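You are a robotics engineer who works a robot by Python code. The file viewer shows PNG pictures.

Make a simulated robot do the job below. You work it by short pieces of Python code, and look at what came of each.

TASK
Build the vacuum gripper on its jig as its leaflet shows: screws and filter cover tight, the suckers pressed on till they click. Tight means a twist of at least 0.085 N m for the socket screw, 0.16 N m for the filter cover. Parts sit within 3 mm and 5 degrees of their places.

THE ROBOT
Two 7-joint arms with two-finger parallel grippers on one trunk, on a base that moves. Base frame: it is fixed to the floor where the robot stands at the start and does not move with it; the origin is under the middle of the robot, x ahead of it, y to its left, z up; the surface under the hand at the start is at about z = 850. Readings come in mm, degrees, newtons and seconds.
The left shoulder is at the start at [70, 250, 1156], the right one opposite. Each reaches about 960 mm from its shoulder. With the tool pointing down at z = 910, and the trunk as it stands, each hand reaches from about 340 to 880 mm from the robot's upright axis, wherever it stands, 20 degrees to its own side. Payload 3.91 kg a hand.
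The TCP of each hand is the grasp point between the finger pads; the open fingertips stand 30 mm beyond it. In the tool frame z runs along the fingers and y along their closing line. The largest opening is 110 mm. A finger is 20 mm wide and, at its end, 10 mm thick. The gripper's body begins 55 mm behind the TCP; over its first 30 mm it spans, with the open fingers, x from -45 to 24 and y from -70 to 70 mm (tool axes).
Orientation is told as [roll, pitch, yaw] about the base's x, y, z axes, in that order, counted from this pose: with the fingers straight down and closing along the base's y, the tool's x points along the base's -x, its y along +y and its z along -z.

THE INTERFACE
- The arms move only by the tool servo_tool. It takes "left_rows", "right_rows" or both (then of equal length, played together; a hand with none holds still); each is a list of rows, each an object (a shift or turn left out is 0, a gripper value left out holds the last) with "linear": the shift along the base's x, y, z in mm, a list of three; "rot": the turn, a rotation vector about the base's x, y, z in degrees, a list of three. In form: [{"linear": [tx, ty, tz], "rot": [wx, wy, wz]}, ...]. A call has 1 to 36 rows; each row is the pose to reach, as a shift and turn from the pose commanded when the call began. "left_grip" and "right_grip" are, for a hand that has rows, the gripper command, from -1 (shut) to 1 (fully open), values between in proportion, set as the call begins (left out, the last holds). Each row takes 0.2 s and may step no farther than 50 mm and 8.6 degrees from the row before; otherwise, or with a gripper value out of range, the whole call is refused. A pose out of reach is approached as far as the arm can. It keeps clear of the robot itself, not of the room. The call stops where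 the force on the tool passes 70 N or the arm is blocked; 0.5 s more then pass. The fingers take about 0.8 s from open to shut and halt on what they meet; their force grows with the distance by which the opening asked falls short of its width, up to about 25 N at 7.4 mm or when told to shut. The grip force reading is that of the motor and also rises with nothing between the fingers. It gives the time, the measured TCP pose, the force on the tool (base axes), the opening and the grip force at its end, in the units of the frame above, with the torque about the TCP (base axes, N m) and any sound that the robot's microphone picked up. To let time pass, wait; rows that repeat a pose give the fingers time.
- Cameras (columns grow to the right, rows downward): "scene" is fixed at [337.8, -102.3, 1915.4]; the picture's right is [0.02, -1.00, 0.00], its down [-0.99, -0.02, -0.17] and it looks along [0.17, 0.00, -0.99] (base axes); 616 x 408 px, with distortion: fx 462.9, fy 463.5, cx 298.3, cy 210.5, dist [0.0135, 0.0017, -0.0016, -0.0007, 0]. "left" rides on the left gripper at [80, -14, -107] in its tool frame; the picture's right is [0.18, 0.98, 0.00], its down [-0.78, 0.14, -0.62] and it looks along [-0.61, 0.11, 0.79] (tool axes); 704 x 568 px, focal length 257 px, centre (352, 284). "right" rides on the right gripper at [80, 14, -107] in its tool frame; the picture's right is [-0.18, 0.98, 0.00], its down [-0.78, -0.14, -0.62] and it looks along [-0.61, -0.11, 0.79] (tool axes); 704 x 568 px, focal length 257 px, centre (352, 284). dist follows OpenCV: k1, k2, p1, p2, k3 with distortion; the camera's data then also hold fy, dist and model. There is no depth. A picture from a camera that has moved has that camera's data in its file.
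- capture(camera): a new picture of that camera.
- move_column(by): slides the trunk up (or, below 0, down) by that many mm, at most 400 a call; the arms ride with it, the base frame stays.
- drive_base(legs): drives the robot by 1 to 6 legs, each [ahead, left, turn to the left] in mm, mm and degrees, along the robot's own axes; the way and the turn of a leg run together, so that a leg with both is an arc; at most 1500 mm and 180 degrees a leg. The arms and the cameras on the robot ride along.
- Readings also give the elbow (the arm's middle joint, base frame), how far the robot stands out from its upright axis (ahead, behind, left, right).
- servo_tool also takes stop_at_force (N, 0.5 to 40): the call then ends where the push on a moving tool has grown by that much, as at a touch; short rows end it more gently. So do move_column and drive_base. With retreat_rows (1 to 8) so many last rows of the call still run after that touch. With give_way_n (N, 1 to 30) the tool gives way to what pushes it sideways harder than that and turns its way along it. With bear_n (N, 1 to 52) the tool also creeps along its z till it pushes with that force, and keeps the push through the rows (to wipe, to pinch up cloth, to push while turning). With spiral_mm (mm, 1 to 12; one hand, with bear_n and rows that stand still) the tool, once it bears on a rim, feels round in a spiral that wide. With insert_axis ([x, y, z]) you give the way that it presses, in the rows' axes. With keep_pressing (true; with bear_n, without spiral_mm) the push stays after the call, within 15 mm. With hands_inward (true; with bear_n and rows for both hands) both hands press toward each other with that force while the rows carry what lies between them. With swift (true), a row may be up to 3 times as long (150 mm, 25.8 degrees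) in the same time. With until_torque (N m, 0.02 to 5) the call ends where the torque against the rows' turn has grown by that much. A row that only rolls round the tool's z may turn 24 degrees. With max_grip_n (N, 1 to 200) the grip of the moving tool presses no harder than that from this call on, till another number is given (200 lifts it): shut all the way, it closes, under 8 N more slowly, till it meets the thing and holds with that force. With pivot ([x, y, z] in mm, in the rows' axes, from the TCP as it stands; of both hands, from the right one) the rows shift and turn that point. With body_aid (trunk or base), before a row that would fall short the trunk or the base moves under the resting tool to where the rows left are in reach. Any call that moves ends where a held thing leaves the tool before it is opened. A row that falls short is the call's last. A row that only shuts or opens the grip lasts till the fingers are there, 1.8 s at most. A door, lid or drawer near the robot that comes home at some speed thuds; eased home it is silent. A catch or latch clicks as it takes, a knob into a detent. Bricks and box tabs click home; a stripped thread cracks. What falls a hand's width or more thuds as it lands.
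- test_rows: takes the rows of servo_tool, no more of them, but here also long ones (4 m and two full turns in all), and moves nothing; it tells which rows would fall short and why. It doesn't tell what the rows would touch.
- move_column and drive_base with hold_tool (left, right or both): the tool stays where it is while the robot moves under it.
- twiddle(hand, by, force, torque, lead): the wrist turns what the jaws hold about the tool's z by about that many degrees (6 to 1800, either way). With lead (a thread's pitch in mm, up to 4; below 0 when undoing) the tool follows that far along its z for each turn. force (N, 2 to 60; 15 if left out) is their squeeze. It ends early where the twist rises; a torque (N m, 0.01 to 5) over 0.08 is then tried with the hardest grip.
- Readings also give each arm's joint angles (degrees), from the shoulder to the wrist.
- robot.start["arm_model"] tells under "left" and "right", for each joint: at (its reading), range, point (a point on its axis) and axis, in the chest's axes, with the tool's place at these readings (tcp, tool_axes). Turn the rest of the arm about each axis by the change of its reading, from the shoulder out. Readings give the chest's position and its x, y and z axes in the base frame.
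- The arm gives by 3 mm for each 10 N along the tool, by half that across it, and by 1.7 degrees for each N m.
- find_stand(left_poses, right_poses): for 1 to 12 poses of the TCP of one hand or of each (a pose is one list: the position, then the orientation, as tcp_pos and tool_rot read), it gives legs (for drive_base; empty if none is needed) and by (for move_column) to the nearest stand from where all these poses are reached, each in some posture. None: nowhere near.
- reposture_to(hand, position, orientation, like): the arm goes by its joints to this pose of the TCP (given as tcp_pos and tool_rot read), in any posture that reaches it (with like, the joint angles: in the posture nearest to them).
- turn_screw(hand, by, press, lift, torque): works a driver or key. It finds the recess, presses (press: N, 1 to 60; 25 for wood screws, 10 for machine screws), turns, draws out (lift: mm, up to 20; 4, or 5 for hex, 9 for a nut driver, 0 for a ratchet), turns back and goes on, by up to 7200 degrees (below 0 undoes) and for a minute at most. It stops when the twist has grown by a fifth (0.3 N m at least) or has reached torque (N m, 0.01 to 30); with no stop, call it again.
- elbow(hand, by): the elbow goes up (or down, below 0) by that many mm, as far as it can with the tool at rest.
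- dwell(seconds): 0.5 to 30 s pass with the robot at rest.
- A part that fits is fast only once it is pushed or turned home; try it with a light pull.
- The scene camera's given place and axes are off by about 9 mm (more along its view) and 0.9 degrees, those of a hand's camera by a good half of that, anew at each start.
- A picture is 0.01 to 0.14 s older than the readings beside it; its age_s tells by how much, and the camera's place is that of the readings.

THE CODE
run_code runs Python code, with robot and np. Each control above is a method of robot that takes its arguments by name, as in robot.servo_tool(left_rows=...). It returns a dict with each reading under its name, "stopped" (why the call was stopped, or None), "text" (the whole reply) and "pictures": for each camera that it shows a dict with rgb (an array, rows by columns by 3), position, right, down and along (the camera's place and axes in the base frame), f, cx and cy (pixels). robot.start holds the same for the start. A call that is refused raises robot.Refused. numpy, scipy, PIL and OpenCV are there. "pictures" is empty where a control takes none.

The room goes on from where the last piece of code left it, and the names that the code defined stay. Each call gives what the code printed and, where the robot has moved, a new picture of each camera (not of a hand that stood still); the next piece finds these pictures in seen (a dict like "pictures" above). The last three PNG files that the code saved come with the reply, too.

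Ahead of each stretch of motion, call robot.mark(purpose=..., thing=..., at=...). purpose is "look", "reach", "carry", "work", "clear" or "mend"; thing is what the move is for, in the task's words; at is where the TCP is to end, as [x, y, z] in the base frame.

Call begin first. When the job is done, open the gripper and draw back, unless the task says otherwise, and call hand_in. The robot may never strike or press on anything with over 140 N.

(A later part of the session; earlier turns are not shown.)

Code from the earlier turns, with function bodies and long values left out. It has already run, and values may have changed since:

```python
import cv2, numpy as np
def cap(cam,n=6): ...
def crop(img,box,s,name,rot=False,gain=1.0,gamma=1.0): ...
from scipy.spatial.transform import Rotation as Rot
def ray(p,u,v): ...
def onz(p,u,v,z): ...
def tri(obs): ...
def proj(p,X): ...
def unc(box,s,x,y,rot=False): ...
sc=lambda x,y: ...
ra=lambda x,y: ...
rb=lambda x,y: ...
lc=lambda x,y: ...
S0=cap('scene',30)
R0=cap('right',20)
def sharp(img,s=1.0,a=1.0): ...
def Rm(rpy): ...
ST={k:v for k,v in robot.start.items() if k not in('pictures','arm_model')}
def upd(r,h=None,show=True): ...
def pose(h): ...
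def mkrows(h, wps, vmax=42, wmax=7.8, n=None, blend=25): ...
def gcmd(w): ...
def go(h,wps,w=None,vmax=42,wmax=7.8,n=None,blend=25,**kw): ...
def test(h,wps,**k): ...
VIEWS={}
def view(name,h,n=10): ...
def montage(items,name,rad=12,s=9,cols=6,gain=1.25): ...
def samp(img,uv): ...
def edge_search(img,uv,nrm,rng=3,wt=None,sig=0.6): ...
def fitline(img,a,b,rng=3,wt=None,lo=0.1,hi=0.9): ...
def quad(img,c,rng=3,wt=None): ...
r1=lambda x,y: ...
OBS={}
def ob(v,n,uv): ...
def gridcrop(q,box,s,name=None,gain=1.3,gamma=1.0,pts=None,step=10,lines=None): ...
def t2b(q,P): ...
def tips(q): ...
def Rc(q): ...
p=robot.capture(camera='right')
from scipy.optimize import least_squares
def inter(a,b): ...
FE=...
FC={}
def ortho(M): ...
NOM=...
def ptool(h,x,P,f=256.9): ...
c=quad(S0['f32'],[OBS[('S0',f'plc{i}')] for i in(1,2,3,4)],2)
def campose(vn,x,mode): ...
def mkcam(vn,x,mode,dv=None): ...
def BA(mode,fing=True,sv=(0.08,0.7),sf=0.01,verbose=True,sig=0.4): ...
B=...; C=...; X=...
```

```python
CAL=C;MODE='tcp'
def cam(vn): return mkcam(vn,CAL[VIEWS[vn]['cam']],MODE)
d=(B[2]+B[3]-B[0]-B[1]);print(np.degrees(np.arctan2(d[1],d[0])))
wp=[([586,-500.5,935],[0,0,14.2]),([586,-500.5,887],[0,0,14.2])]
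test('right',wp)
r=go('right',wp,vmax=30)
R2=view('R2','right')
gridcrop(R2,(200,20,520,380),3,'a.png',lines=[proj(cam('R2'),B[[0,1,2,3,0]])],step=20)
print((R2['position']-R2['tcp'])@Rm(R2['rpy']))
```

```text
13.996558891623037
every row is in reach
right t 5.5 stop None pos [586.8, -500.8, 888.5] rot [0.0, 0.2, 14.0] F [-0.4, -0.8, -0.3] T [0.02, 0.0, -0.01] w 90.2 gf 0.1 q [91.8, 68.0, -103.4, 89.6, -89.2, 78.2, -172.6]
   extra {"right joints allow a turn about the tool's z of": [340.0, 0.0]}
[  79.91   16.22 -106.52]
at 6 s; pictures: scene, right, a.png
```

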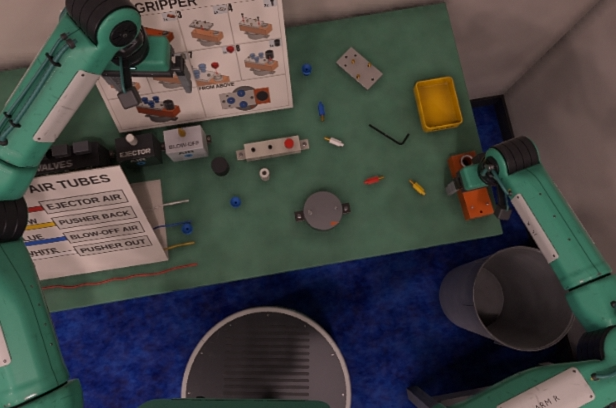

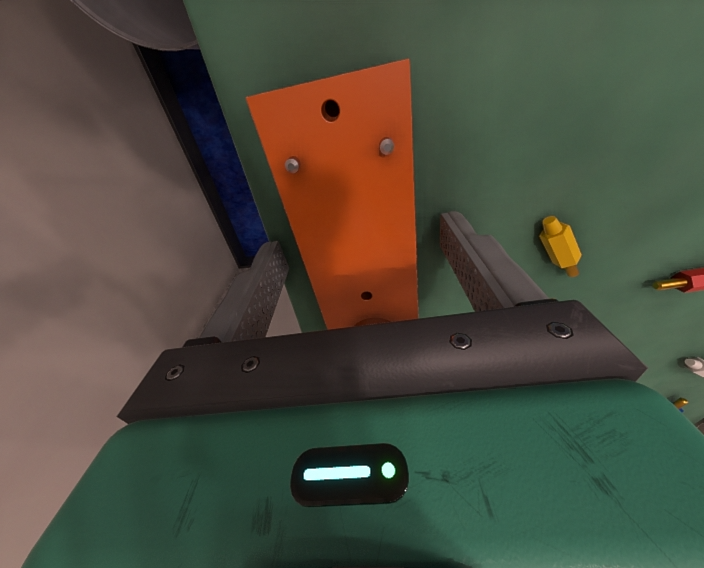

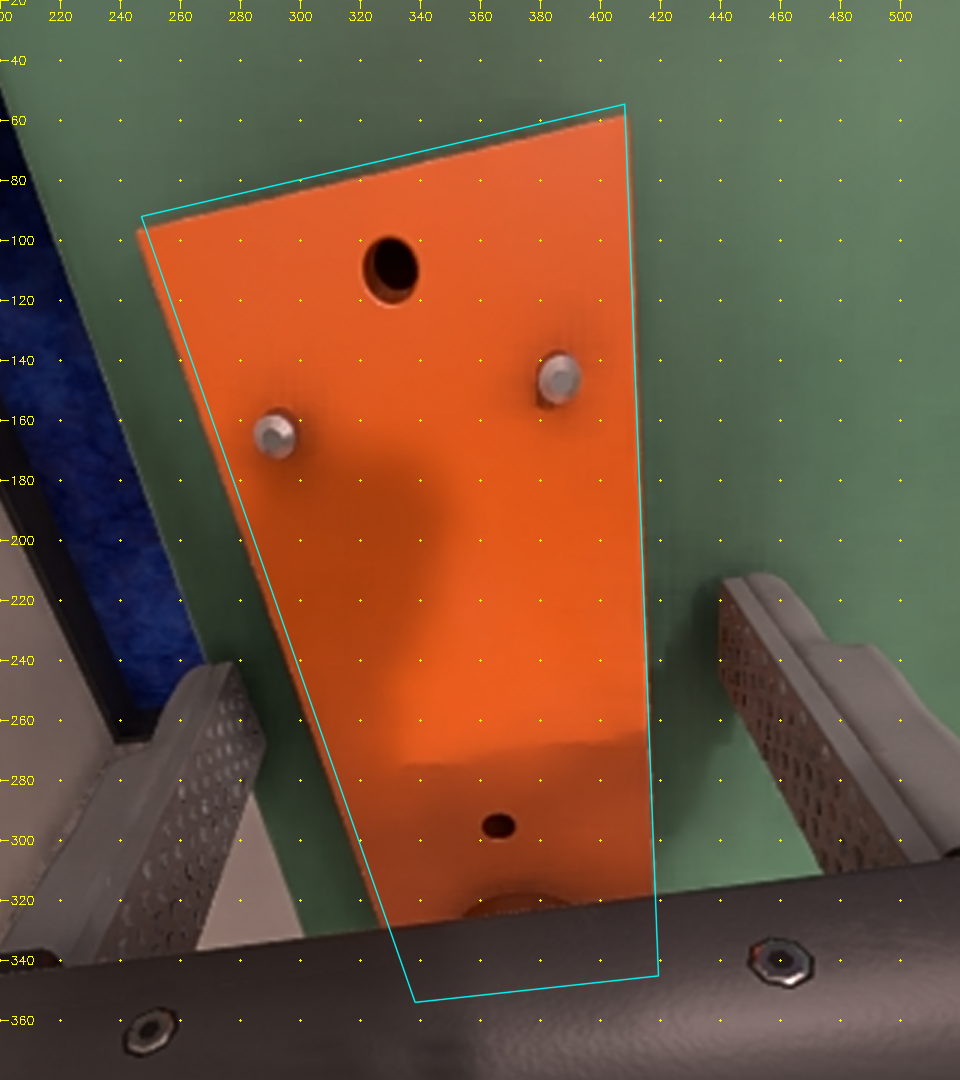

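```python
def grip(h,w=0,**kw):
    return upd(robot.servo_tool(**{h+'_rows':[{'linear':[0,0,0]}],h+'_grip':gcmd(w)},**kw),h)
r=grip('right',0)
R3=view('R3','right')
if 50<ST['right_grip_width']<58:
    robot.mark(purpose='carry',thing='gripper body',at=[521,-158,918])
    r=go('right',[([587,-498,945],[0,0,13]),([590,-175,955],[0,0,-79])])
    R4=view('R4','right')
    print((R4['position']-R4['tcp'])@Rm(R4['rpy']))
    gridcrop(R4,(100,20,480,360),3,'a.png',step=20,pts=proj(cam('R4'),[X[k] for k in('pinL','pinS','jigboltL','jigboltR')]))
```

```text
right t 6.6 stop None pos [586.8, -500.7, 889.0] rot [0.0, 0.3, 14.0] F [0.2, -1.7, 1.2] T [0.2, -0.04, 0.01] w 55.9 gf 24.7 q [91.7, 67.9, -103.3, 89.6, -89.3, 78.4, -172.6]
   extra {'left_mean force': [0.0, -0.02, 0.31], 'right_mean force': [0.12, -0.49, 0.84], "right joints allow a turn about the tool's z of": [340.0, 0.0]}
right t 10.3 stop None pos [591.5, -173.2, 954.3] rot [0.0, 0.2, -78.9] F [0.6, 0.1, -7.1] T [0.0, 0.0, 0.05] w 55.9 gf 25.0 q [94.6, 39.2, -97.6, 101.3, -87.7, 84.5, -39.4]
   extra {"right joints allow a turn about the tool's z of": [210.0, -130.0]}
[  81.56   13.18 -106.82]
at 10 s; pictures: scene, right, a.png
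```

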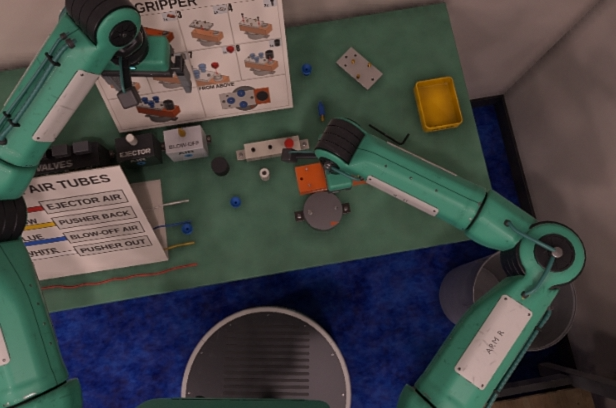

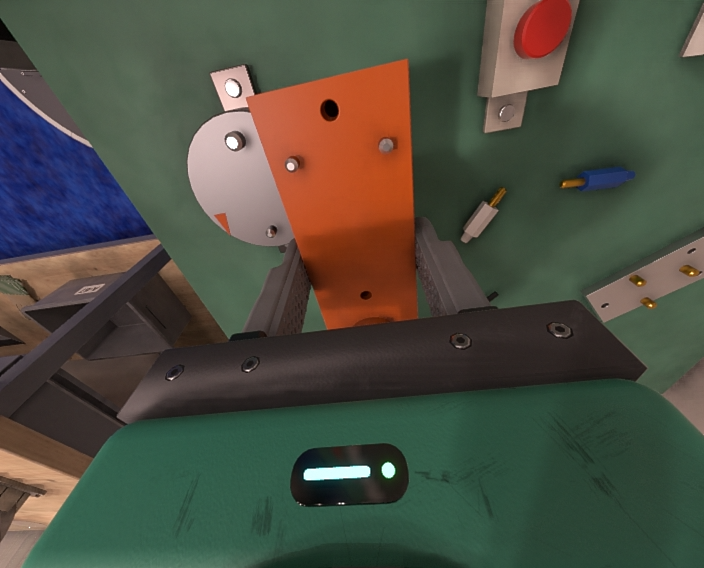

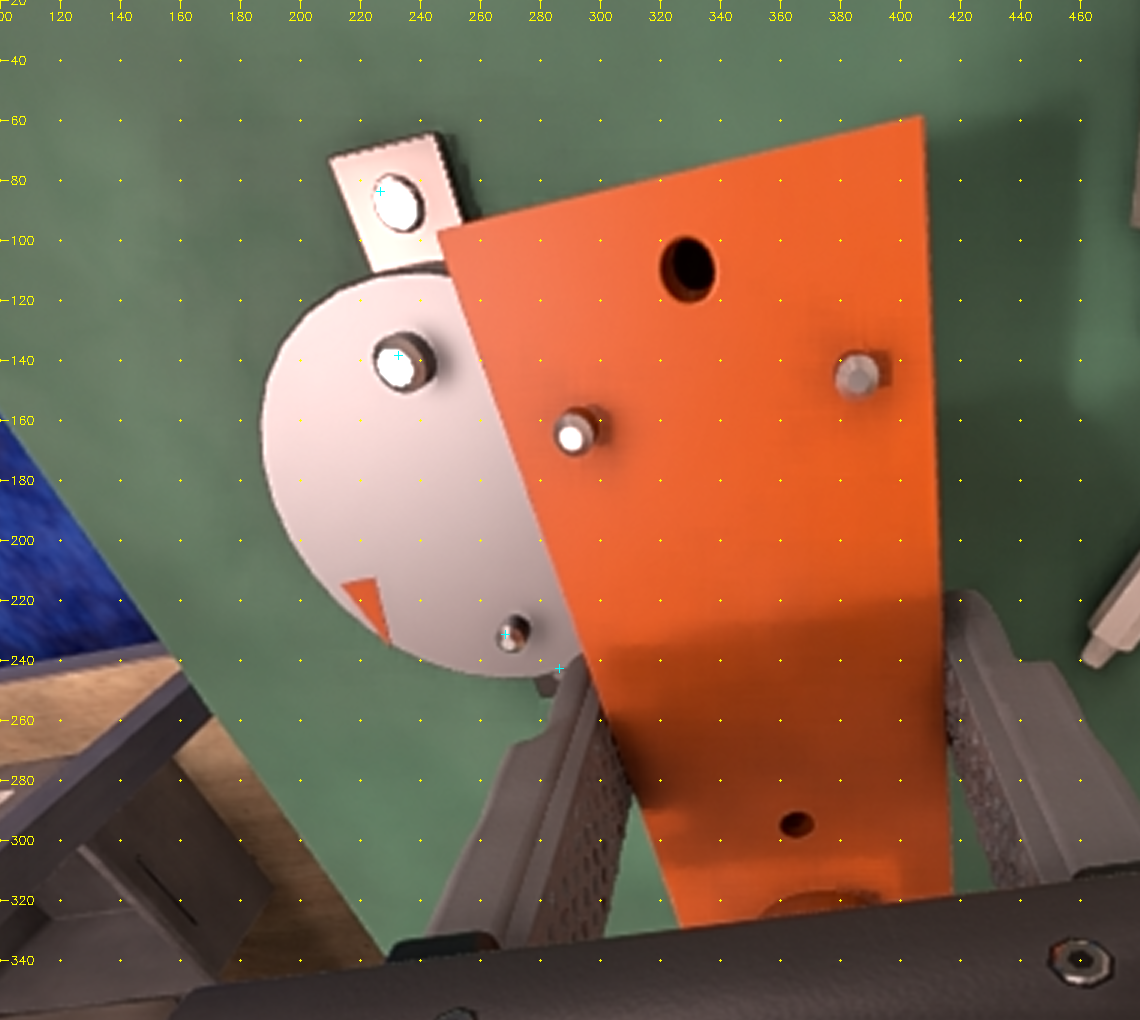

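```python
def circ(c,r,n=60,a0=0,a1=360):
    a=np.radians(np.linspace(a0,a1,n)); return np.stack([c[0]+r*np.cos(a),c[1]+r*np.sin(a),np.full(n,c[2])],1)
def fitcirc(q,c,r,rng=2.5,wt=None,arcs=((0,360),),fixr=False,it=3,n=72,ret=False):
    c=np.array(c,float)
    for k in range(it):
        P=np.vstack([circ(c,r,max(5,int(n*(b-a)/360)),a,b) for a,b in arcs]);uv=proj(q,P)
        rad=(P-c)/r;tg=proj(q,P+0.01*np.cross([0,0,1],rad))-uv;nr=np.stack([-tg[:,1],tg[:,0]],1);nr/=np.linalg.norm(nr,axis=1)[:,None]
        nr*=np.sign(np.sum(nr*(proj(q,P+0.01*rad)-uv),1))[:,None]
        e,s=edge_search(q['f32'],uv,nr,rng if k==0 else min(rng,1.8),wt);ok=s>0.25*np.median(s);e=e[ok]
        Q=np.array([onz(q,*p,c[2])[:2] for p in e])
        f=lambda x:np.linalg.norm(Q-x[:2],axis=1)-(r if fixr else x[2])
        so=least_squares(f,np.r_[c[:2],r],loss='cauchy',f_scale=0.25);c[:2]=so.x[:2]
        if not fixr: r=so.x[2]
    return (c,r,np.median(np.abs(so.fun)),e) if ret else (c,round(r,2),round(np.median(np.abs(so.fun)),2))
for vn in('R2','R4'):
    im=VIEWS[vn]['f32'];l0=fitline(im,(408.5,58.3),(245.5,96.8),2.5);l1=fitline(im,(245.5,96.8),(327,330),2.5,hi=.55);l2=fitline(im,(408.5,58.3),(417.5,318),2.5,hi=.55)
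    print(vn,inter(l0,l2),inter(l0,l1),inter(l1,l2))
    if vn=='R2': ob(vn,'b0',inter(l0,l2));ob(vn,'b1',inter(l0,l1))
OBS.pop(('R0','b0'))
for vn,n,uv in(('R2','bhole1',(330,110)),('R2','bhole2',(366.3,295.3)),('R1','bhole1',(327.1,122.2)),('R1','bhole2',(352.5,234.8))):
    q=cam(vn);c,rr,e=fitcirc(q,onz(q,*uv,875.5),3.2,wt=[1,0,0]);print(vn,n,c,rr,e);ob(vn,n,proj(q,c)[0])
ob('R2','bp1',(386.8,147));ob('R2','bp2',(290.6,165.8));ob('R1','bp1',(357.2,140.1));ob('R1','bp2',(307.0,151.9))
for vn,arcs in(('R0',((-60,120),(120,300))),('S0',((0,360),)),('R4',((95,290),))):
    q=cam(vn);c0=(X['pinL']+X['pinS'])/2;c0[2]=871
    c,rr,e=fitcirc(q,c0,45,4,arcs=arcs,wt=[-1,0.5,-0.5]);print(vn,c,rr,e);ob(vn,'jig',proj(q,c)[0])
for n,xy in dict(pinL=(231.8,142.2),pinS=(268.6,232.6),jigboltL=(232,87.5),rackboltR=(507,112.5),whitetip=(504,190),bluetip=(562,186),red=(545,28),plc3=(585.5,297),plc4=(608,321)).items(): ob('R4',n,xy)
for n,xy in dict(yeltip=(574,274),yelend=(550,221),redtip=(656,286)).items(): ob('R2',n,xy)
montage([(v,n,*uv) for (v,n),uv in OBS.items() if v in('R2','R4')],'a.png',14,7,6,1.1)
gridcrop(R0,(380,130,490,220),11,'b.png',lines=[proj(cam('R0'),circ(onz(cam('R0'),*OBS[('R0','jig')],871),45))])
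gridcrop(R4,(470,0,704,330),4,'c.png',step=20,gain=1.1)
```

```text
R2 [409.48  57.69] [244.84  96.6 ] [427.66 615.7 ]
R4 [407.65  57.88] [244.57  96.81] [428.33 612.38]
R2 bhole1 [ 523.97 -516.82  875.5 ] 3.35 0.03
R2 bhole2 [ 611.85 -495.05  875.5 ] 3.15 0.04
R1 bhole1 [ 522.74 -516.59  875.5 ] 3.07 0.04
R1 bhole2 [ 608.39 -495.19  875.5 ] 2.94 0.05
R0 [ 523.67 -155.63  871.  ] 45.0 0.2
S0 [ 523.37 -157.44  871.  ] 44.6 0.17
R4 [ 520.38 -161.13  871.  ] 45.47 0.04
at 10 s; pictures: a.png, b.png, c.png
```

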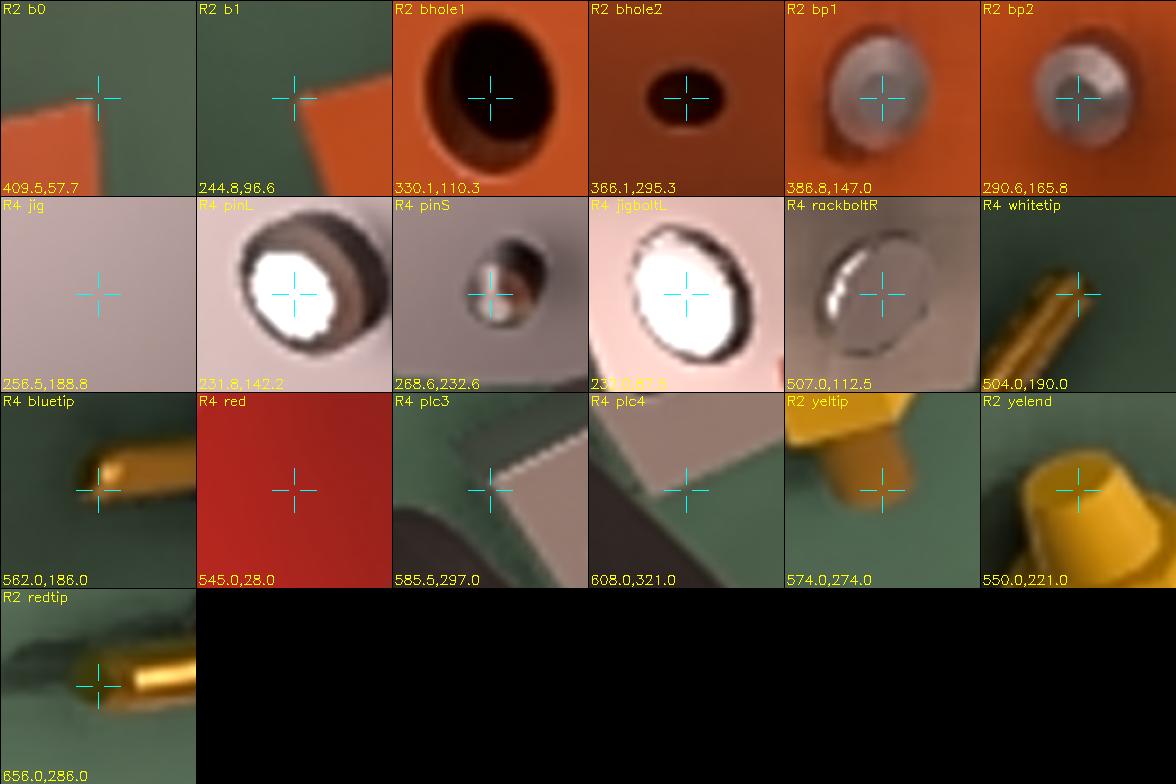

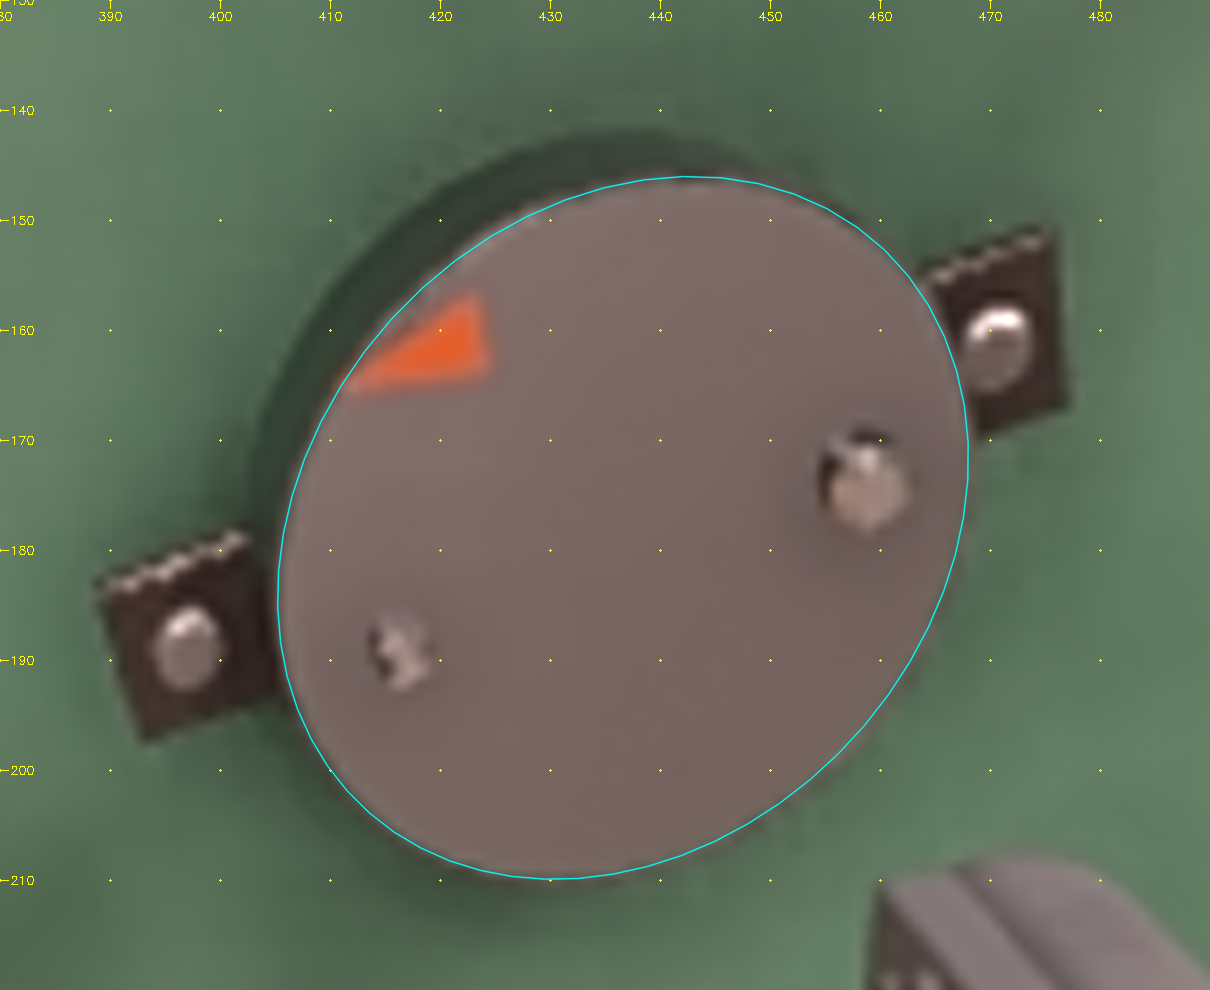

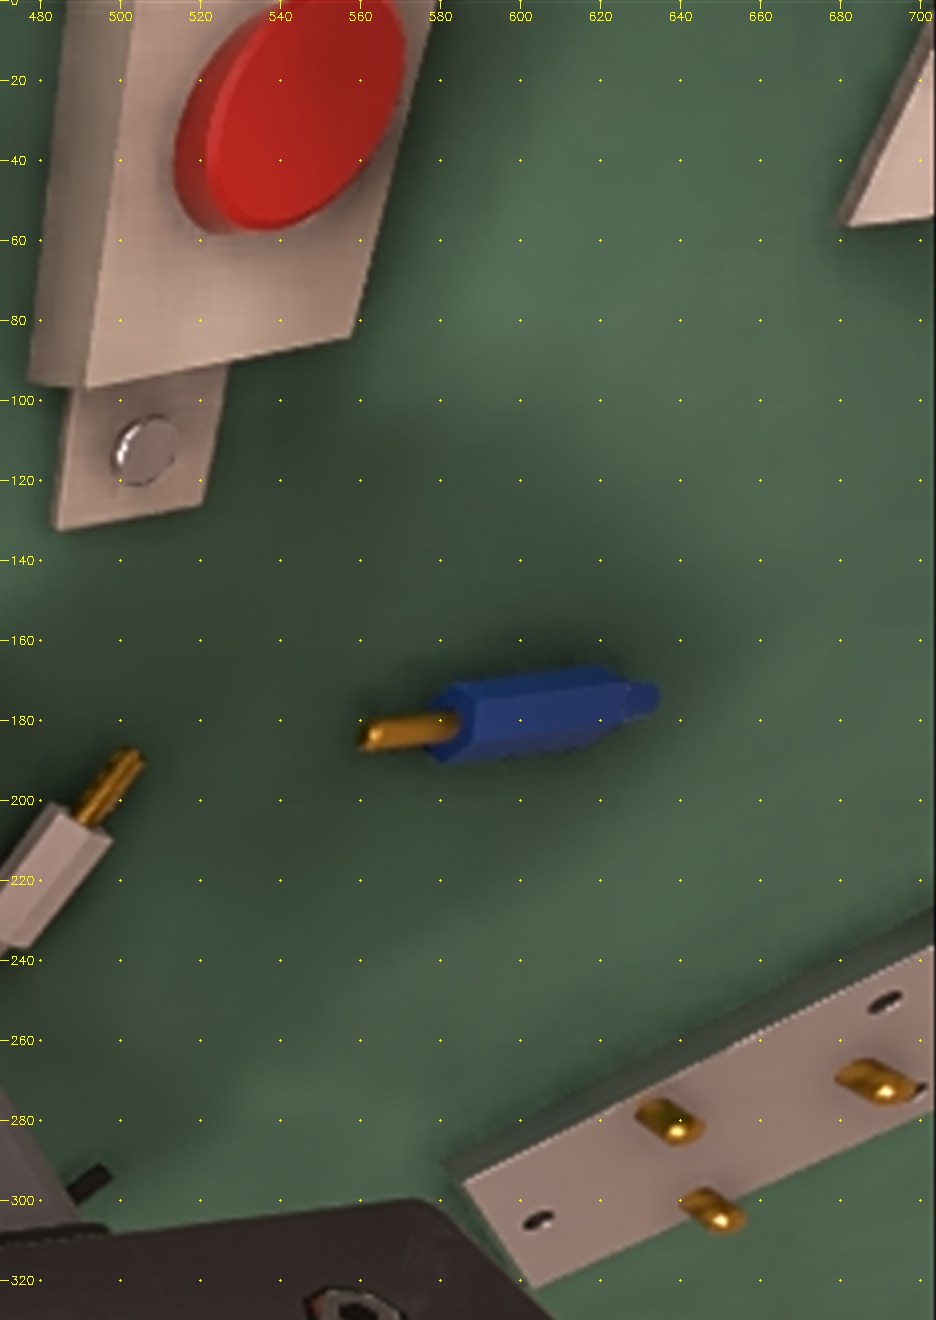

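```python
for n,xy in dict(pinL=(231.5,142.4),pinS=(268.9,233.4),jigboltL=(231.9,87.6),rackboltR=(507.3,112.6),whitetip=(503.3,188.8),bluetip=(561.5,184.3),plc3=(585.6,295.7),plc4=(603.4,322),keytip=(496.5,293),
   triA=(213.3,214.7),triB=(224.7,212.3),triC=(229.7,235.5),rk1=(491.6,97),rk2=(557.7,83.7),ph2=(604.6,305),tab1=(209.3,72.7),tab2=(245,64),rt1=(484.2,132.3),rt2=(520.6,125.7)).items(): ob('R4',n,xy)
for n,xy in dict(pinL=(459.1,175.3),pinS=(416.7,191.0),triA=(423.4,156.3),triB=(424.6,163.7),triC=(410.6,165.7),jigboltL=(470.8,162.0),jigboltR=(397,189.3),tab1=(475.8,151.2),tab2=(477.4,167)).items(): ob('R0',n,xy)
ob('R0','rk1',ra(157,342)[1:]);ob('R0','rk2',ra(133,270)[1:]);ob('R0','rt1',ra(204,333)[1:]);ob('R0','rt2',ra(198,290)[1:])
for n,xy in dict(rk1=(756,742),rk2=(704,604),rt1=(777,719),rt2=(743,634),ph2=(1047,279),rk3=(315,606),rk4=(340,746)).items(): ob('L0',n,lc(*xy)[1:])
for n,xy in dict(rk1=(443,482),rk2=(434,421),rt1=(477,475),rt2=(471,436),ph2=(730,198),rk3=(216,457),rk4=(225,516)).items(): ob('S0',n,sc(*xy)[1:])
for vn,arcs in(('R4',((-200,20),)),('L0',((0,360),)),('S0',((0,360),))):
    q=cam(vn);c,rr,e=fitcirc(q,onz(q,*OBS[(vn,'red')],878),11,3,arcs=arcs);print(vn,c,rr,e);ob(vn,'red',proj(q,c)[0])
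montage([(v,n,*uv) for (v,n),uv in OBS.items() if v in('R0','L0','S0') and n[:2] in('rk','rt','ph')],'a.png',10,9,7,1.1)
OBS.pop(('R0','rk1'))
FC[('R0',1)]['n']=np.array([459.5,208.7])
for mode in('cam','tcp'):
    for fg,sf in((False,.01),(True,.01),(True,2)):
        C,DV,X=BA(mode,fg,sf=sf)
        B=np.array([X[f'b{i}'] for i in range(4)]);print('   body',B.mean(0),B[:,2],np.linalg.norm(B[0]-B[1]),np.linalg.norm(B[1]-B[2]),'key',X['keytip'],X['keyshort'],'jig',X['jig'],X['pinL'],X['pinS'])
```

```text
R4 [681.43 -79.41 878.  ] 11.01 0.04
L0 [680.06 -76.98 878.  ] 10.63 0.06
S0 [679.3  -77.17 878.  ] 11.42 0.31
mode cam fing False cost 83.2 dof 131
   right [-0.46  0.03 -0.45 -7.28 -6.63  3.13  0.  ] +- [0.19 0.17 0.25 1.45 1.42 4.97 0.01]
   left [-0.26 -0.31 -0.51 -2.64  0.25  1.69  0.  ] +- [0.4  0.32 0.33 3.27 2.87 5.11 0.01]
   scene [ 0.02 -0.05 -0.04  1.15 -5.54  5.4   0.  ] +- [0.27 0.27 0.27 4.84 5.17 5.14 0.01]
   {'L0': [-0.01, -0.0, 0.0, 0.02, 0.0, -0.01], 'R0': [0.01, -0.02, -0.04, 0.16, 0.42, -0.25], 'R1': [-0.01, -0.0, -0.04, -0.48, -0.49, -0.08], 'R2': [0.01, 0.0, 0.06, 0.44, 0.15, 0.36], 'R4': [0.01, 0.02, 0.03, -0.14, -0.05, -0.05]}
   big {('R0', 'pinL'): [0.5, -1.0], ('R0', 'pinS'): [0.3, -1.4]}
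   body [ 587.97 -499.46  883.91] [885.8  884.07 882.53 883.24] 55.50927283687639 151.67260297530393 key [ 736.4  -268.67  855.34] [ 713.76 -363.48  856.61] jig [ 519.79 -158.7   882.1 ] [ 514.02 -129.38  890.98] [ 525.27 -187.68  890.57]
mode cam fing True cost 103.0 dof 155
   right [-0.48 -0.13 -0.01 -7.58 -4.87  7.41  0.  ] +- [0.16 0.12 0.1  0.41 0.38 0.36 0.01]
   left [-0.25 -0.37  0.13 -7.44 -0.28  1.19  0.  ] +- [0.22 0.16 0.11 0.61 0.51 0.5  0.01]
   scene [ 0.11 -0.17  0.39  2.06 -6.61  0.98  0.  ] +- [0.25 0.26 0.1  4.35 4.99 2.52 0.01]
   {'L0': [-0.01, -0.0, -0.0, 0.02, -0.15, -0.18], 'R0': [-0.01, -0.06, -0.0, 0.74, 0.23, -0.32], 'R1': [-0.02, 0.01, -0.03, -0.9, -0.72, -0.2], 'R2': [0.01, 0.01, 0.07, 0.02, 0.02, 0.41], 'R4': [0.03, 0.02, 0.03, 0.09, 0.67, 0.29]}
   big {('R0', 'pinL'): [0.5, -1.0], ('R0', 'pinS'): [0.3, -1.5], ('R0', 'fing1'): [-0.1, 1.1, -0.1, -0.2]}
   body [ 587.35 -498.11  880.04] [881.91 880.1  878.63 879.5 ] 55.34658739815199 151.34425681682654 key [ 737.08 -268.66  852.46] [ 713.99 -363.29  853.06] jig [ 521.86 -157.42  878.24] [ 516.31 -128.09  887.12] [ 527.07 -186.45  886.65]
mode cam fing True cost 100.5 dof 155
   right [-0.46 -0.15 -0.02 -7.2  -4.76  6.82  0.5 ] +- [0.16 0.12 0.1  0.49 0.39 0.54 0.33]
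   left [-0.18 -0.56  0.13 -6.6   0.18 -0.08  0.97] +- [0.23 0.26 0.12 1.08 0.73 1.49 1.03]
   scene [ 0.12 -0.18  0.42  2.35 -7.    0.05 -0.  ] +- [0.25 0.26 0.11 4.35 4.98 2.58 2.  ]
   {'L0': [-0.01, -0.0, -0.01, -0.01, -0.17, -0.22], 'R0': [-0.01, -0.05, -0.02, 0.46, 0.23, 0.04], 'R1': [-0.02, 0.01, -0.03, -0.91, -0.59, -0.19], 'R2': [0.01, 0.0, 0.07, 0.22, 0.16, 0.22], 'R4': [0.03, 0.02, 0.04, 0.22, 0.41, 0.15]}
   big {('R0', 'pinL'): [0.5, -1.0], ('R0', 'pinS'): [0.3, -1.4], ('R0', 'fing1'): [-0.1, 1.1, -0.1, -0.2]}
   body [ 587.27 -498.02  880.13] [882.07 879.95 878.88 879.61] 55.40507488559855 151.05077168808415 key [ 736.98 -269.01  852.16] [ 714.03 -363.45  852.76] jig [ 522.04 -157.73  878.15] [ 516.45 -128.37  887.02] [ 527.29 -186.72  886.6 ]
mode tcp fing False cost 83.4 dof 131
   right [-0.54 -0.27 -0.16 -7.12 -4.81  4.16  0.  ] +- [0.19 0.17 0.25 1.45 1.43 4.97 0.01]
   left [-0.34 -0.57 -0.22 -7.23  0.86  1.77  0.  ] +- [0.4  0.32 0.33 3.28 2.87 5.11 0.01]
   scene [ 0.09  0.02  0.35  2.04 -4.75  5.39 -0.  ] +- [0.27 0.27 0.26 4.84 5.16 5.14 0.01]
   {'L0': [-0.01, -0.0, -0.0, 0.06, 0.01, -0.01], 'R0': [-0.01, 0.02, -0.06, -0.21, 0.06, -0.35], 'R1': [0.03, -0.03, -0.04, 0.41, 0.02, 0.73], 'R2': [-0.0, 0.0, 0.06, -0.2, 0.01, -0.31], 'R4': [0.01, 0.02, 0.04, -0.07, -0.06, -0.1]}
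   big {('R0', 'pinL'): [0.5, -1.0], ('R0', 'pinS'): [0.3, -1.4]}
   body [ 587.62 -501.06  882.63] [884.59 883.18 881.02 881.73] 55.40321178754504 151.96869358246244 key [ 738.06 -271.05  853.85] [ 714.68 -365.83  855.13] jig [ 521.73 -159.29  880.77] [ 516.15 -129.86  889.59] [ 527.05 -188.34  889.35]
mode tcp fing True cost 98.1 dof 155
   right [-0.48 -0.27 -0.   -7.65 -4.51  7.43  0.  ] +- [0.16 0.11 0.1  0.41 0.37 0.36 0.01]
   left [-0.58 -0.39  0.09 -6.7  -0.36  1.67  0.  ] +- [0.22 0.16 0.11 0.61 0.51 0.5  0.01]
   scene [ 0.18 -0.05  0.45  1.1  -5.58  2.1  -0.  ] +- [0.24 0.26 0.1  4.34 4.96 2.51 0.01]
   {'L0': [-0.01, -0.01, -0.0, 0.33, -0.28, -0.17], 'R0': [-0.03, -0.01, -0.03, -0.08, -0.14, -0.21], 'R1': [0.02, -0.02, -0.03, 0.24, -0.09, 0.68], 'R2': [-0.0, 0.0, 0.07, -0.44, 0.01, -0.38], 'R4': [0.02, 0.02, 0.05, -0.05, 0.54, 0.06]}
   big {('R0', 'pinL'): [0.5, -1.0], ('R0', 'pinS'): [0.3, -1.4], ('R0', 'fing1'): [-0.1, 1.0, -0.1, -0.3]}
   body [ 587.67 -500.61  879.27] [881.3  879.69 877.62 878.47] 55.4346126668798 151.89171887990696 key [ 738.44 -270.87  850.88] [ 714.96 -365.61  851.89] jig [ 522.42 -158.78  877.66] [ 516.88 -129.38  886.51] [ 527.62 -187.86  886.12]
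mode tcp fing True cost 96.2 dof 155
   right [-0.48 -0.31  0.01 -7.59 -4.37  7.32  0.12] +- [0.16 0.12 0.1  0.49 0.39 0.53 0.33]
   left [-0.46 -0.68  0.06 -5.44  0.37 -0.31  1.46] +- [0.23 0.26 0.12 1.09 0.74 1.49 1.03]
   scene [ 0.17 -0.04  0.5   1.56 -5.68  1.53  0.  ] +- [0.24 0.26 0.11 4.34 4.96 2.58 2.  ]
   {'L0': [-0.01, -0.01, -0.01, 0.16, -0.15, -0.15], 'R0': [-0.03, -0.01, -0.04, -0.03, -0.08, -0.2], 'R1': [0.02, -0.02, -0.03, 0.19, -0.05, 0.69], 'R2': [-0.0, 0.0, 0.07, -0.44, 0.01, -0.37], 'R4': [0.02, 0.02, 0.05, 0.11, 0.32, 0.01]}
   big {('R0', 'pinL'): [0.5, -1.0], ('R0', 'pinS'): [0.3, -1.4], ('R0', 'fing1'): [-0.1, 0.9, -0.0, -0.3]}
   body [ 587.58 -500.6   879.38] [881.39 879.76 877.8  878.57] 55.41254373736501 151.72788761305867 key [ 738.26 -271.08  851.02] [ 714.92 -365.8   851.87] jig [ 522.61 -158.97  877.69] [ 517.09 -129.57  886.54] [ 527.82 -188.03  886.17]
at 10 s; pictures: a.png
```

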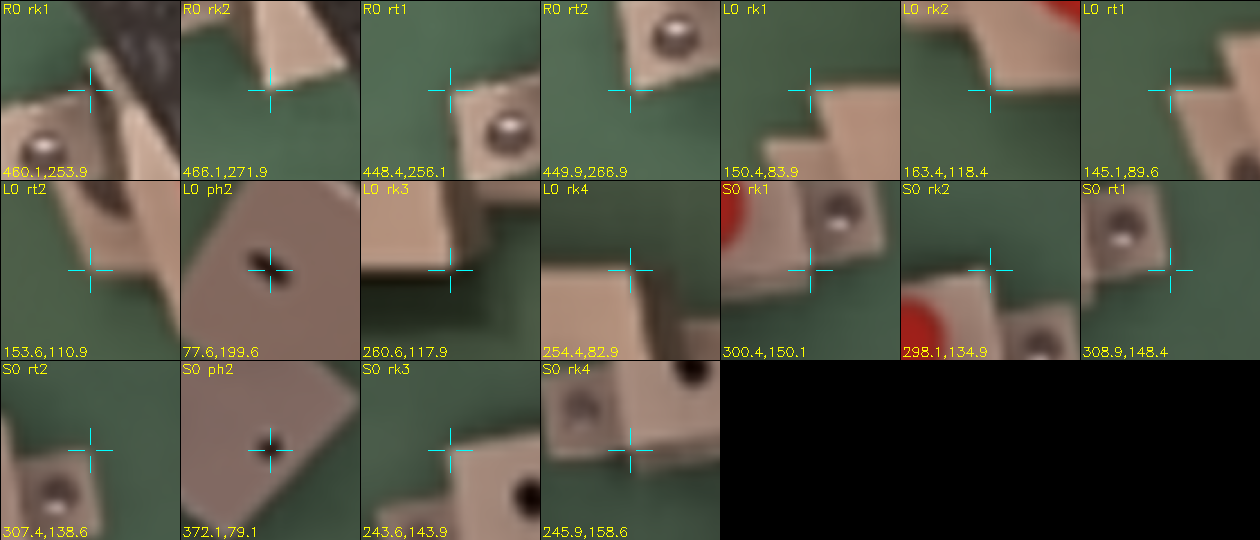

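```python
for k in(('R0','pinL'),('R0','pinS'),('S0','pinL'),('S0','pinS')): OBS.pop(k)
CAL,DV,X=BA('tcp',True)
def ang(d): return np.degrees(np.arctan2(d[1],d[0]))
def R2d(a): a=np.radians(a); return np.array([[np.cos(a),-np.sin(a)],[np.sin(a),np.cos(a)]])
q=cam('R1')
for z in(878,879.5):
    cq=quad(q['f32'],[OBS[('R1',f'b{i}')] for i in range(4)],1.5)
    Bc=np.array([onz(q,*OBS[('R1',f'b{i}')],z) for i in range(4)]);ctr=Bc.mean(0);hd=ang(Bc[2]+Bc[3]-Bc[0]-Bc[1])
    loc=lambda P:(np.atleast_2d(P)[:,:2]-ctr[:2])@R2d(hd)
    print(z,ctr,hd,loc(Bc).tolist(),loc([onz(q,*p,z) for p in cq]).tolist())
    for n,dz in(('bhole1',0),('bhole2',0),('bp1',X['bp1'][2]-879.5),('bp2',X['bp2'][2]-879.5),('bport',X['bport'][2]-879.5)): print('  ',n,round(dz,1),loc(onz(q,*OBS[('R1',n)],z+dz)))
q=cam('R4');im=q['f32']
l0=fitline(im,(408.5,58.3),(245.5,96.8),2.5);l1=fitline(im,(245.5,96.8),(327,330),2.5,hi=.6);l2=fitline(im,(408.5,58.3),(417.5,318),2.5,hi=.6)
for dz in(8,9,10,11):
    z=q['tcp'][2]-dz
    a=onz(q,*inter(l0,l2),z);b=onz(q,*inter(l0,l1),z);a2=onz(q,*inter(l2,[0,1,-300]),z);b2=onz(q,*inter(l1,[0,1,-300]),z)
    h1=fitcirc(q,onz(q,329,110,z),3.1,wt=[1,0,0]);h2=fitcirc(q,onz(q,365.5,295,z),3.1,wt=[1,0,0])
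    print(dz,'w',np.linalg.norm(a-b),'end',(a+b)/2,ang(b-a)+90,ang(a2-a),ang(b2-b),h1,h2,np.linalg.norm(h2[0]-h1[0]),ang(h2[0]-h1[0]))
for z in(875,877.7): print('jig',fitcirc(q,onz(q,*OBS[('R4','jig')],z),44,2,arcs=((95,290),),wt=[-1,0.5,-0.5]))
for z in(884,886,888):
    a=onz(q,*OBS[('R4','pinL')],z);b=onz(q,*OBS[('R4','pinS')],z);print(z,(a+b)/2,np.linalg.norm(a-b),ang(b-a))
print({k:X[k] for k in('jig','triA','triB','triC','tab1','tab2','rt1','rt2','rk1','rk2','red','plc3','plc4','ph2')})
print(ang(X['rk1']-X['rk4']),ang(X['rk2']-X['rk3']))
```

```text
mode tcp fing True cost 82.2 dof 149
   right [-0.46 -0.25  0.02 -7.68 -4.59  7.41 -0.  ] +- [0.16 0.12 0.1  0.41 0.38 0.36 0.01]
   left [-0.61 -0.4   0.09 -6.63 -0.34  1.7   0.  ] +- [0.22 0.16 0.11 0.61 0.51 0.5  0.01]
   scene [ 0.24 -0.05  0.46 -0.23 -5.58  2.08  0.  ] +- [0.25 0.28 0.1  4.44 5.39 2.55 0.01]
   {'L0': [-0.01, -0.01, -0.0, 0.29, -0.24, -0.18], 'R0': [-0.03, -0.0, -0.03, 0.07, -0.28, -0.16], 'R1': [0.02, -0.02, -0.03, 0.24, -0.09, 0.67], 'R2': [-0.0, 0.0, 0.07, -0.48, 0.05, -0.4], 'R4': [0.02, 0.01, 0.04, -0.12, 0.61, 0.06]}
   big {('R0', 'fing1'): [-0.1, 0.9, -0.1, -0.3]}
878 [ 587.2  -500.57  878.  ] 14.030010806924949 [[-75.29513643027427, 27.83905743270252], [-75.46354363153137, -27.839057432702564], [75.35563695694638, -28.174691974950402], [75.4030431048592, 28.174691974950402]] [[-75.59591408018117, 28.21218748438706], [-75.72205325755684, -28.04930606519061], [75.80148500945737, -28.426873027376235], [75.7070814450002, 28.480230116118058]]
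   bhole1 0 [[-66.45  -0.02]]
   bhole2 0 [[20.96  0.07]]
   bp1 4.8 [[-52.55  18.32]]
   bp2 6.0 [[-52.55 -17.88]]
   bport 8.3 [[53.58 -0.34]]
879.5 [ 586.54 -500.56  879.5 ] 14.030010806924967 [[-74.74687341630096, 27.63634678952099], [-74.91405435721626, -27.636346789520918], [74.80693340720057, -27.96953740226081], [74.85399436631678, 27.969537402260876]] [[-75.04546094784577, 28.006759887409576], [-75.17068164032523, -27.845064492464346], [75.24953500836511, -28.21988219340309], [75.15581884531574, 28.272850761455814]]
   bhole1 0 [[-65.96  -0.02]]
   bhole2 0 [[20.8   0.07]]
   bp1 4.8 [[-52.17  18.18]]
   bp2 6.0 [[-52.18 -17.74]]
   bport 8.3 [[53.14 -0.33]]
8 w 54.9287309825913 end [ 577.11 -100.17  946.3 ] -78.86790065694206 -78.84291103066266 -79.0225310587132 (array([ 578.66, -108.9 ,  946.3 ]), np.float64(3.15), np.float64(0.02)) (array([ 595.34, -193.77,  946.3 ]), np.float64(3.06), np.float64(0.03)) 86.4921595074948 -78.88172635143019
9 w 55.43881615851432 end [ 577.02 -100.17  945.3 ] -78.86790065694206 -78.84291103066269 -79.02253105871326 (array([ 578.59, -108.98,  945.3 ]), np.float64(3.18), np.float64(0.02)) (array([ 595.42, -194.64,  945.3 ]), np.float64(3.09), np.float64(0.03)) 87.29536659282454 -78.88171761295217
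10 w 55.948901334437345 end [ 576.93 -100.16  944.3 ] -78.86790065694203 -78.8429110306627 -79.02253105871317 (array([ 578.51, -109.06,  944.3 ]), np.float64(3.21), np.float64(0.02)) (array([ 595.5, -195.5,  944.3]), np.float64(3.12), np.float64(0.03)) 88.09857405151334 -78.88170886771856
11 w 56.45898651036037 end [ 576.84 -100.16  943.3 ] -78.86790065694206 -78.84291103066272 -79.02253105871323 (array([ 578.44, -109.14,  943.3 ]), np.float64(3.24), np.float64(0.02)) (array([ 595.58, -196.37,  943.3 ]), np.float64(3.15), np.float64(0.03)) 88.90178186407321 -78.881700033004
jig (array([ 521.55, -160.22,  875.  ]), np.float64(44.62), np.float64(0.04))
jig (array([ 522.53, -159.32,  877.7 ]), np.float64(43.94), np.float64(0.04))
884 [ 521.43 -159.75  884.  ] 60.066103958337656 -79.51074928317927
886 [ 522.2  -159.05  886.  ] 59.35938325588295 -79.5107492831793
888 [ 522.97 -158.35  888.  ] 58.65266255342822 -79.51074928317934
{'jig': array([ 522.42, -158.68,  877.68]), 'triA': array([ 487.26, -177.25,  878.15]), 'triB': array([ 496.48, -175.18,  878.84]), 'triC': array([ 495.03, -193.71,  878.97]), 'tab1': array([499.95, -97.56, 853.28]), 'tab2': array([522.53, -93.23, 853.32]), 'rt1': array([ 677.05, -126.81,  851.7 ]), 'rt2': array([ 700.23, -122.65,  852.13]), 'rk1': array([ 667.04, -106.56,  870.67]), 'rk2': array([ 702.26, -100.11,  870.77]), 'red': array([680.24, -78.79, 878.6 ]), 'plc3': array([ 824.6 , -267.55,  857.87]), 'plc4': array([ 865.46, -304.88,  858.3 ]), 'ph2': array([ 851.36, -279.73,  858.01])}
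-79.6262894826253 -80.05241055433645
at 10 s; pictures: none, as the robot has not moved
```

```python
robot.mark(purpose='carry',thing='gripper body',at=[522.3,-158.7,917])
r=go('right',[([526,-159.5,945],[0,0,-79.55]),([522.3,-158.7,931],[0,0,-79.55])],vmax=28)
```

```text
right t 12.5 stop None pos [522.0, -160.2, 931.0] rot [0.2, 0.0, -79.3] F [0.6, 0.3, -6.4] T [-0.01, 0.01, 0.02] w 55.9 gf 25.2 q [93.7, 41.6, -99.6, 113.6, -90.6, 82.2, -29.0]
   extra {"right joints allow a turn about the tool's z of": [200.0, -140.0]}
at 13 s; pictures: scene, right
```

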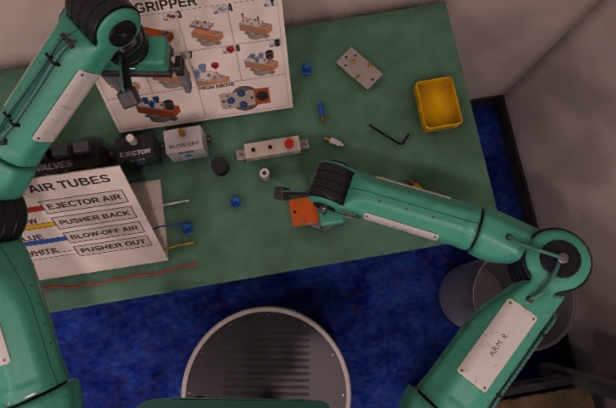

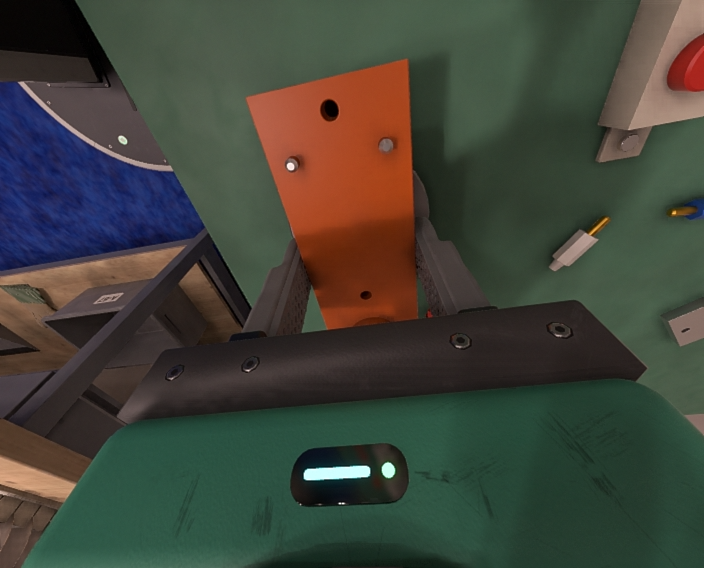

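```python
R5=view('R5','right');q=cam('R5')
print((R5['position']-R5['tcp'])@Rm(R5['rpy']))
ks=['rk1','rk2','rt1','rt2','rackboltR','whitetip','bluetip','plc3','ph2','plc4']
uv=proj(q,[X[k] for k in ks])
montage([('R5',k,*p) for k,p in zip(ks,uv)],'a.png',10,11,5,1.2)
gridcrop(q,(380,140,460,260),8,'b.png',lines=[proj(q,circ([522.5,-159.3,877.7],44))])
```

```text
[  81.95   14.23 -107.55]
at 13 s; pictures: a.png, b.png
```

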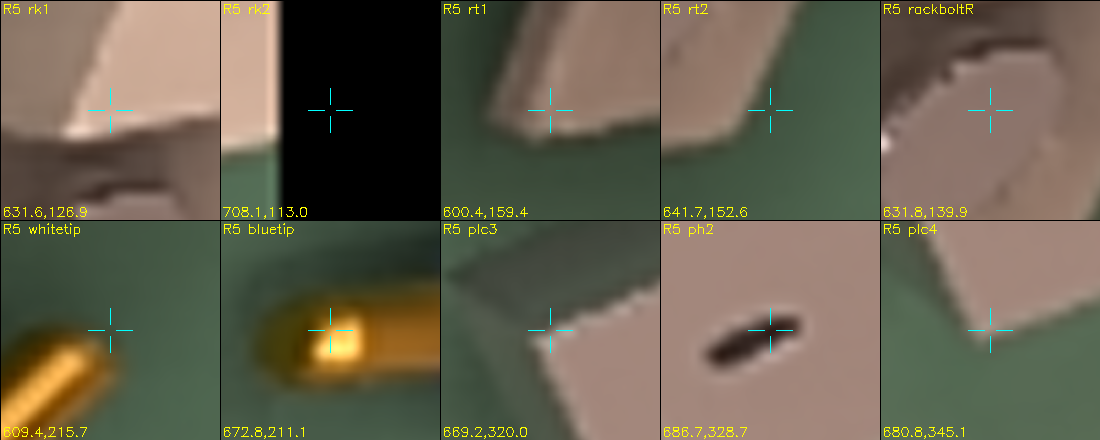

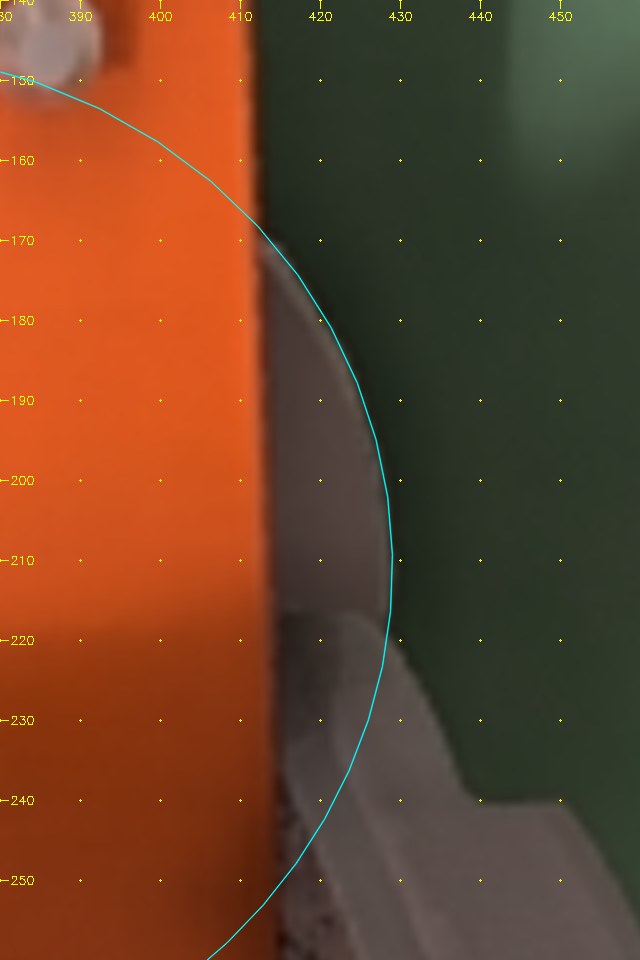

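```python
def fromtile(vn,ks,uv,picks,rad,s,cols):
    W=2*rad*s
    for k,(x,y) in picks.items():
        i=ks.index(k);ob(vn,k,uv[i]+(np.array([x-(i%cols)*W,y-(i//cols)*W])-(W/2-.5))/s)
fromtile('R5',ks,uv,dict(rk1=(61,139),rt1=(524,140),rt2=(735,136),whitetip=(96,348),bluetip=(296,350),plc3=(532,339),ph2=(753,342),plc4=(978,344)),10,11,5)
for mode in('cam','tcp'):
    C,DV,X=BA(mode,True)
    q4=mkcam('R4',C['right'],mode,DV['R4']);q5=mkcam('R5',C['right'],mode,DV['R5'])
    j=fitcirc(q4,onz(q4,*OBS[('R4','jig')],X['jig'][2]),44,2,arcs=((95,290),),wt=[-1,0.5,-0.5])
    z=q5['position'][2]-(cam('R4')['position'][2]-944.4)
    h1=fitcirc(q5,onz(q5,329,110,z),3.1,wt=[1,0,0])[0];h2=fitcirc(q5,onz(q5,365.5,295,z),3.1,wt=[1,0,0])[0]
    u=(h2-h1)/np.linalg.norm(h2-h1);print(j,'body ctr',h1+66*u,ang(u),'corr',j[0]-(h1+66*u))
    print(fitcirc(q5,j[0],j[1],2,arcs=((22,50),),fixr=True,wt=[-1,0,0]))
```

```text
mode cam fing True cost 94.1 dof 165
   right [-0.44 -0.12 -0.01 -7.66 -4.93  7.33  0.  ] +- [0.14 0.11 0.1  0.38 0.37 0.35 0.01]
   left [-0.29 -0.43  0.14 -7.33 -0.12  1.25  0.  ] +- [0.21 0.15 0.11 0.59 0.49 0.49 0.01]
   scene [ 0.16 -0.21  0.38  0.95 -7.48  0.85 -0.  ] +- [0.25 0.28 0.1  4.42 5.37 2.51 0.01]
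   {'L0': [-0.0, -0.0, -0.01, -0.01, -0.06, -0.25], 'R0': [-0.02, -0.06, -0.01, 1.0, -0.02, -0.34], 'R1': [-0.02, 0.0, -0.04, -0.89, -0.75, -0.16], 'R2': [0.01, 0.01, 0.07, -0.04, 0.02, 0.5], 'R4': [0.0, -0.01, 0.04, -0.22, 0.42, 0.37], 'R5': [0.04, 0.03, -0.0, 0.16, 0.44, -0.13]}
   big {('R0', 'fing1'): [-0.1, 1.0, -0.1, -0.2]}
(array([ 521.66, -157.71,  878.56]), np.float64(43.81), np.float64(0.05)) body ctr [ 521.49 -158.66  921.62] -79.18328448378543 corr [  0.17   0.96 -43.06]
(array([ 521.93, -156.32,  878.56]), np.float64(43.81), np.float64(0.08))
mode tcp fing True cost 90.7 dof 165
   right [-0.43 -0.25 -0.02 -7.75 -4.58  7.32  0.  ] +- [0.14 0.11 0.1  0.38 0.37 0.35 0.01]
   left [-0.56 -0.43  0.1  -6.72 -0.23  1.67  0.  ] +- [0.21 0.15 0.11 0.59 0.49 0.49 0.01]
   scene [ 0.22 -0.08  0.43 -0.   -6.65  1.82 -0.  ] +- [0.25 0.28 0.1  4.41 5.34 2.5  0.01]
   {'L0': [-0.01, -0.01, -0.01, 0.31, -0.24, -0.24], 'R0': [-0.05, -0.01, -0.04, 0.19, -0.47, -0.29], 'R1': [0.02, -0.03, -0.04, 0.24, -0.14, 0.71], 'R2': [-0.0, 0.0, 0.07, -0.54, -0.02, -0.28], 'R4': [-0.01, -0.0, 0.05, -0.45, 0.11, 0.0], 'R5': [0.04, 0.01, 0.01, 0.26, 0.81, 0.08]}
   big {('R0', 'fing1'): [-0.1, 1.0, -0.1, -0.2]}
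(array([ 522.06, -159.23,  877.93]), np.float64(43.9), np.float64(0.04)) body ctr [ 521.99 -160.03  921.11] -79.24470346295402 corr [  0.07   0.8  -43.19]
(array([ 522.34, -157.79,  877.93]), np.float64(43.9), np.float64(0.09))
at 13 s; pictures: none, as the robot has not moved
```

```python
def rel(h,steps,w=None,**kw):
    rows=[{'linear':[float(v) for v in s[:3]],'rot':[float(v) for v in (s[3:6] if len(s)==6 else (0,0,s[3]) if len(s)==4 else (0,0,0))]} for s in steps]
    a={h+'_rows':rows}
    if w is not None: a[h+'_grip']=gcmd(w)
    return upd(robot.servo_tool(**a,**kw),h)
r=rel('right',[(0.1,1.1,-z,-0.3) for z in(1.5,3,4.5,6,7.5,9,10.5,12,13.5,14.5,15.5,16.5,17.5)],stop_at_force=11)
```

```text
right t 15.6 stop stopped in row 13 (right hand): the force on the tool changed by as much as was asked; the commanded pose now lies on the row's line, as far along as the tool got pos [520.0, -158.3, 918.6] rot [0.0, -0.2, -79.7] F [0.7, 2.0, -6.4] T [0.0, -0.04, 0.03] w 55.9 gf 25.5 q [92.6, 41.4, -100.1, 113.4, -91.9, 81.5, -28.3]
   extra {"right joints allow a turn about the tool's z of": [200.0, -140.0], 'stopped in row 13 (right hand)': "the force on the tool changed by as much as was asked; the commanded pose now lies on the row's line, as far along as the tool got"}
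at 16 s; pictures: scene, right
```

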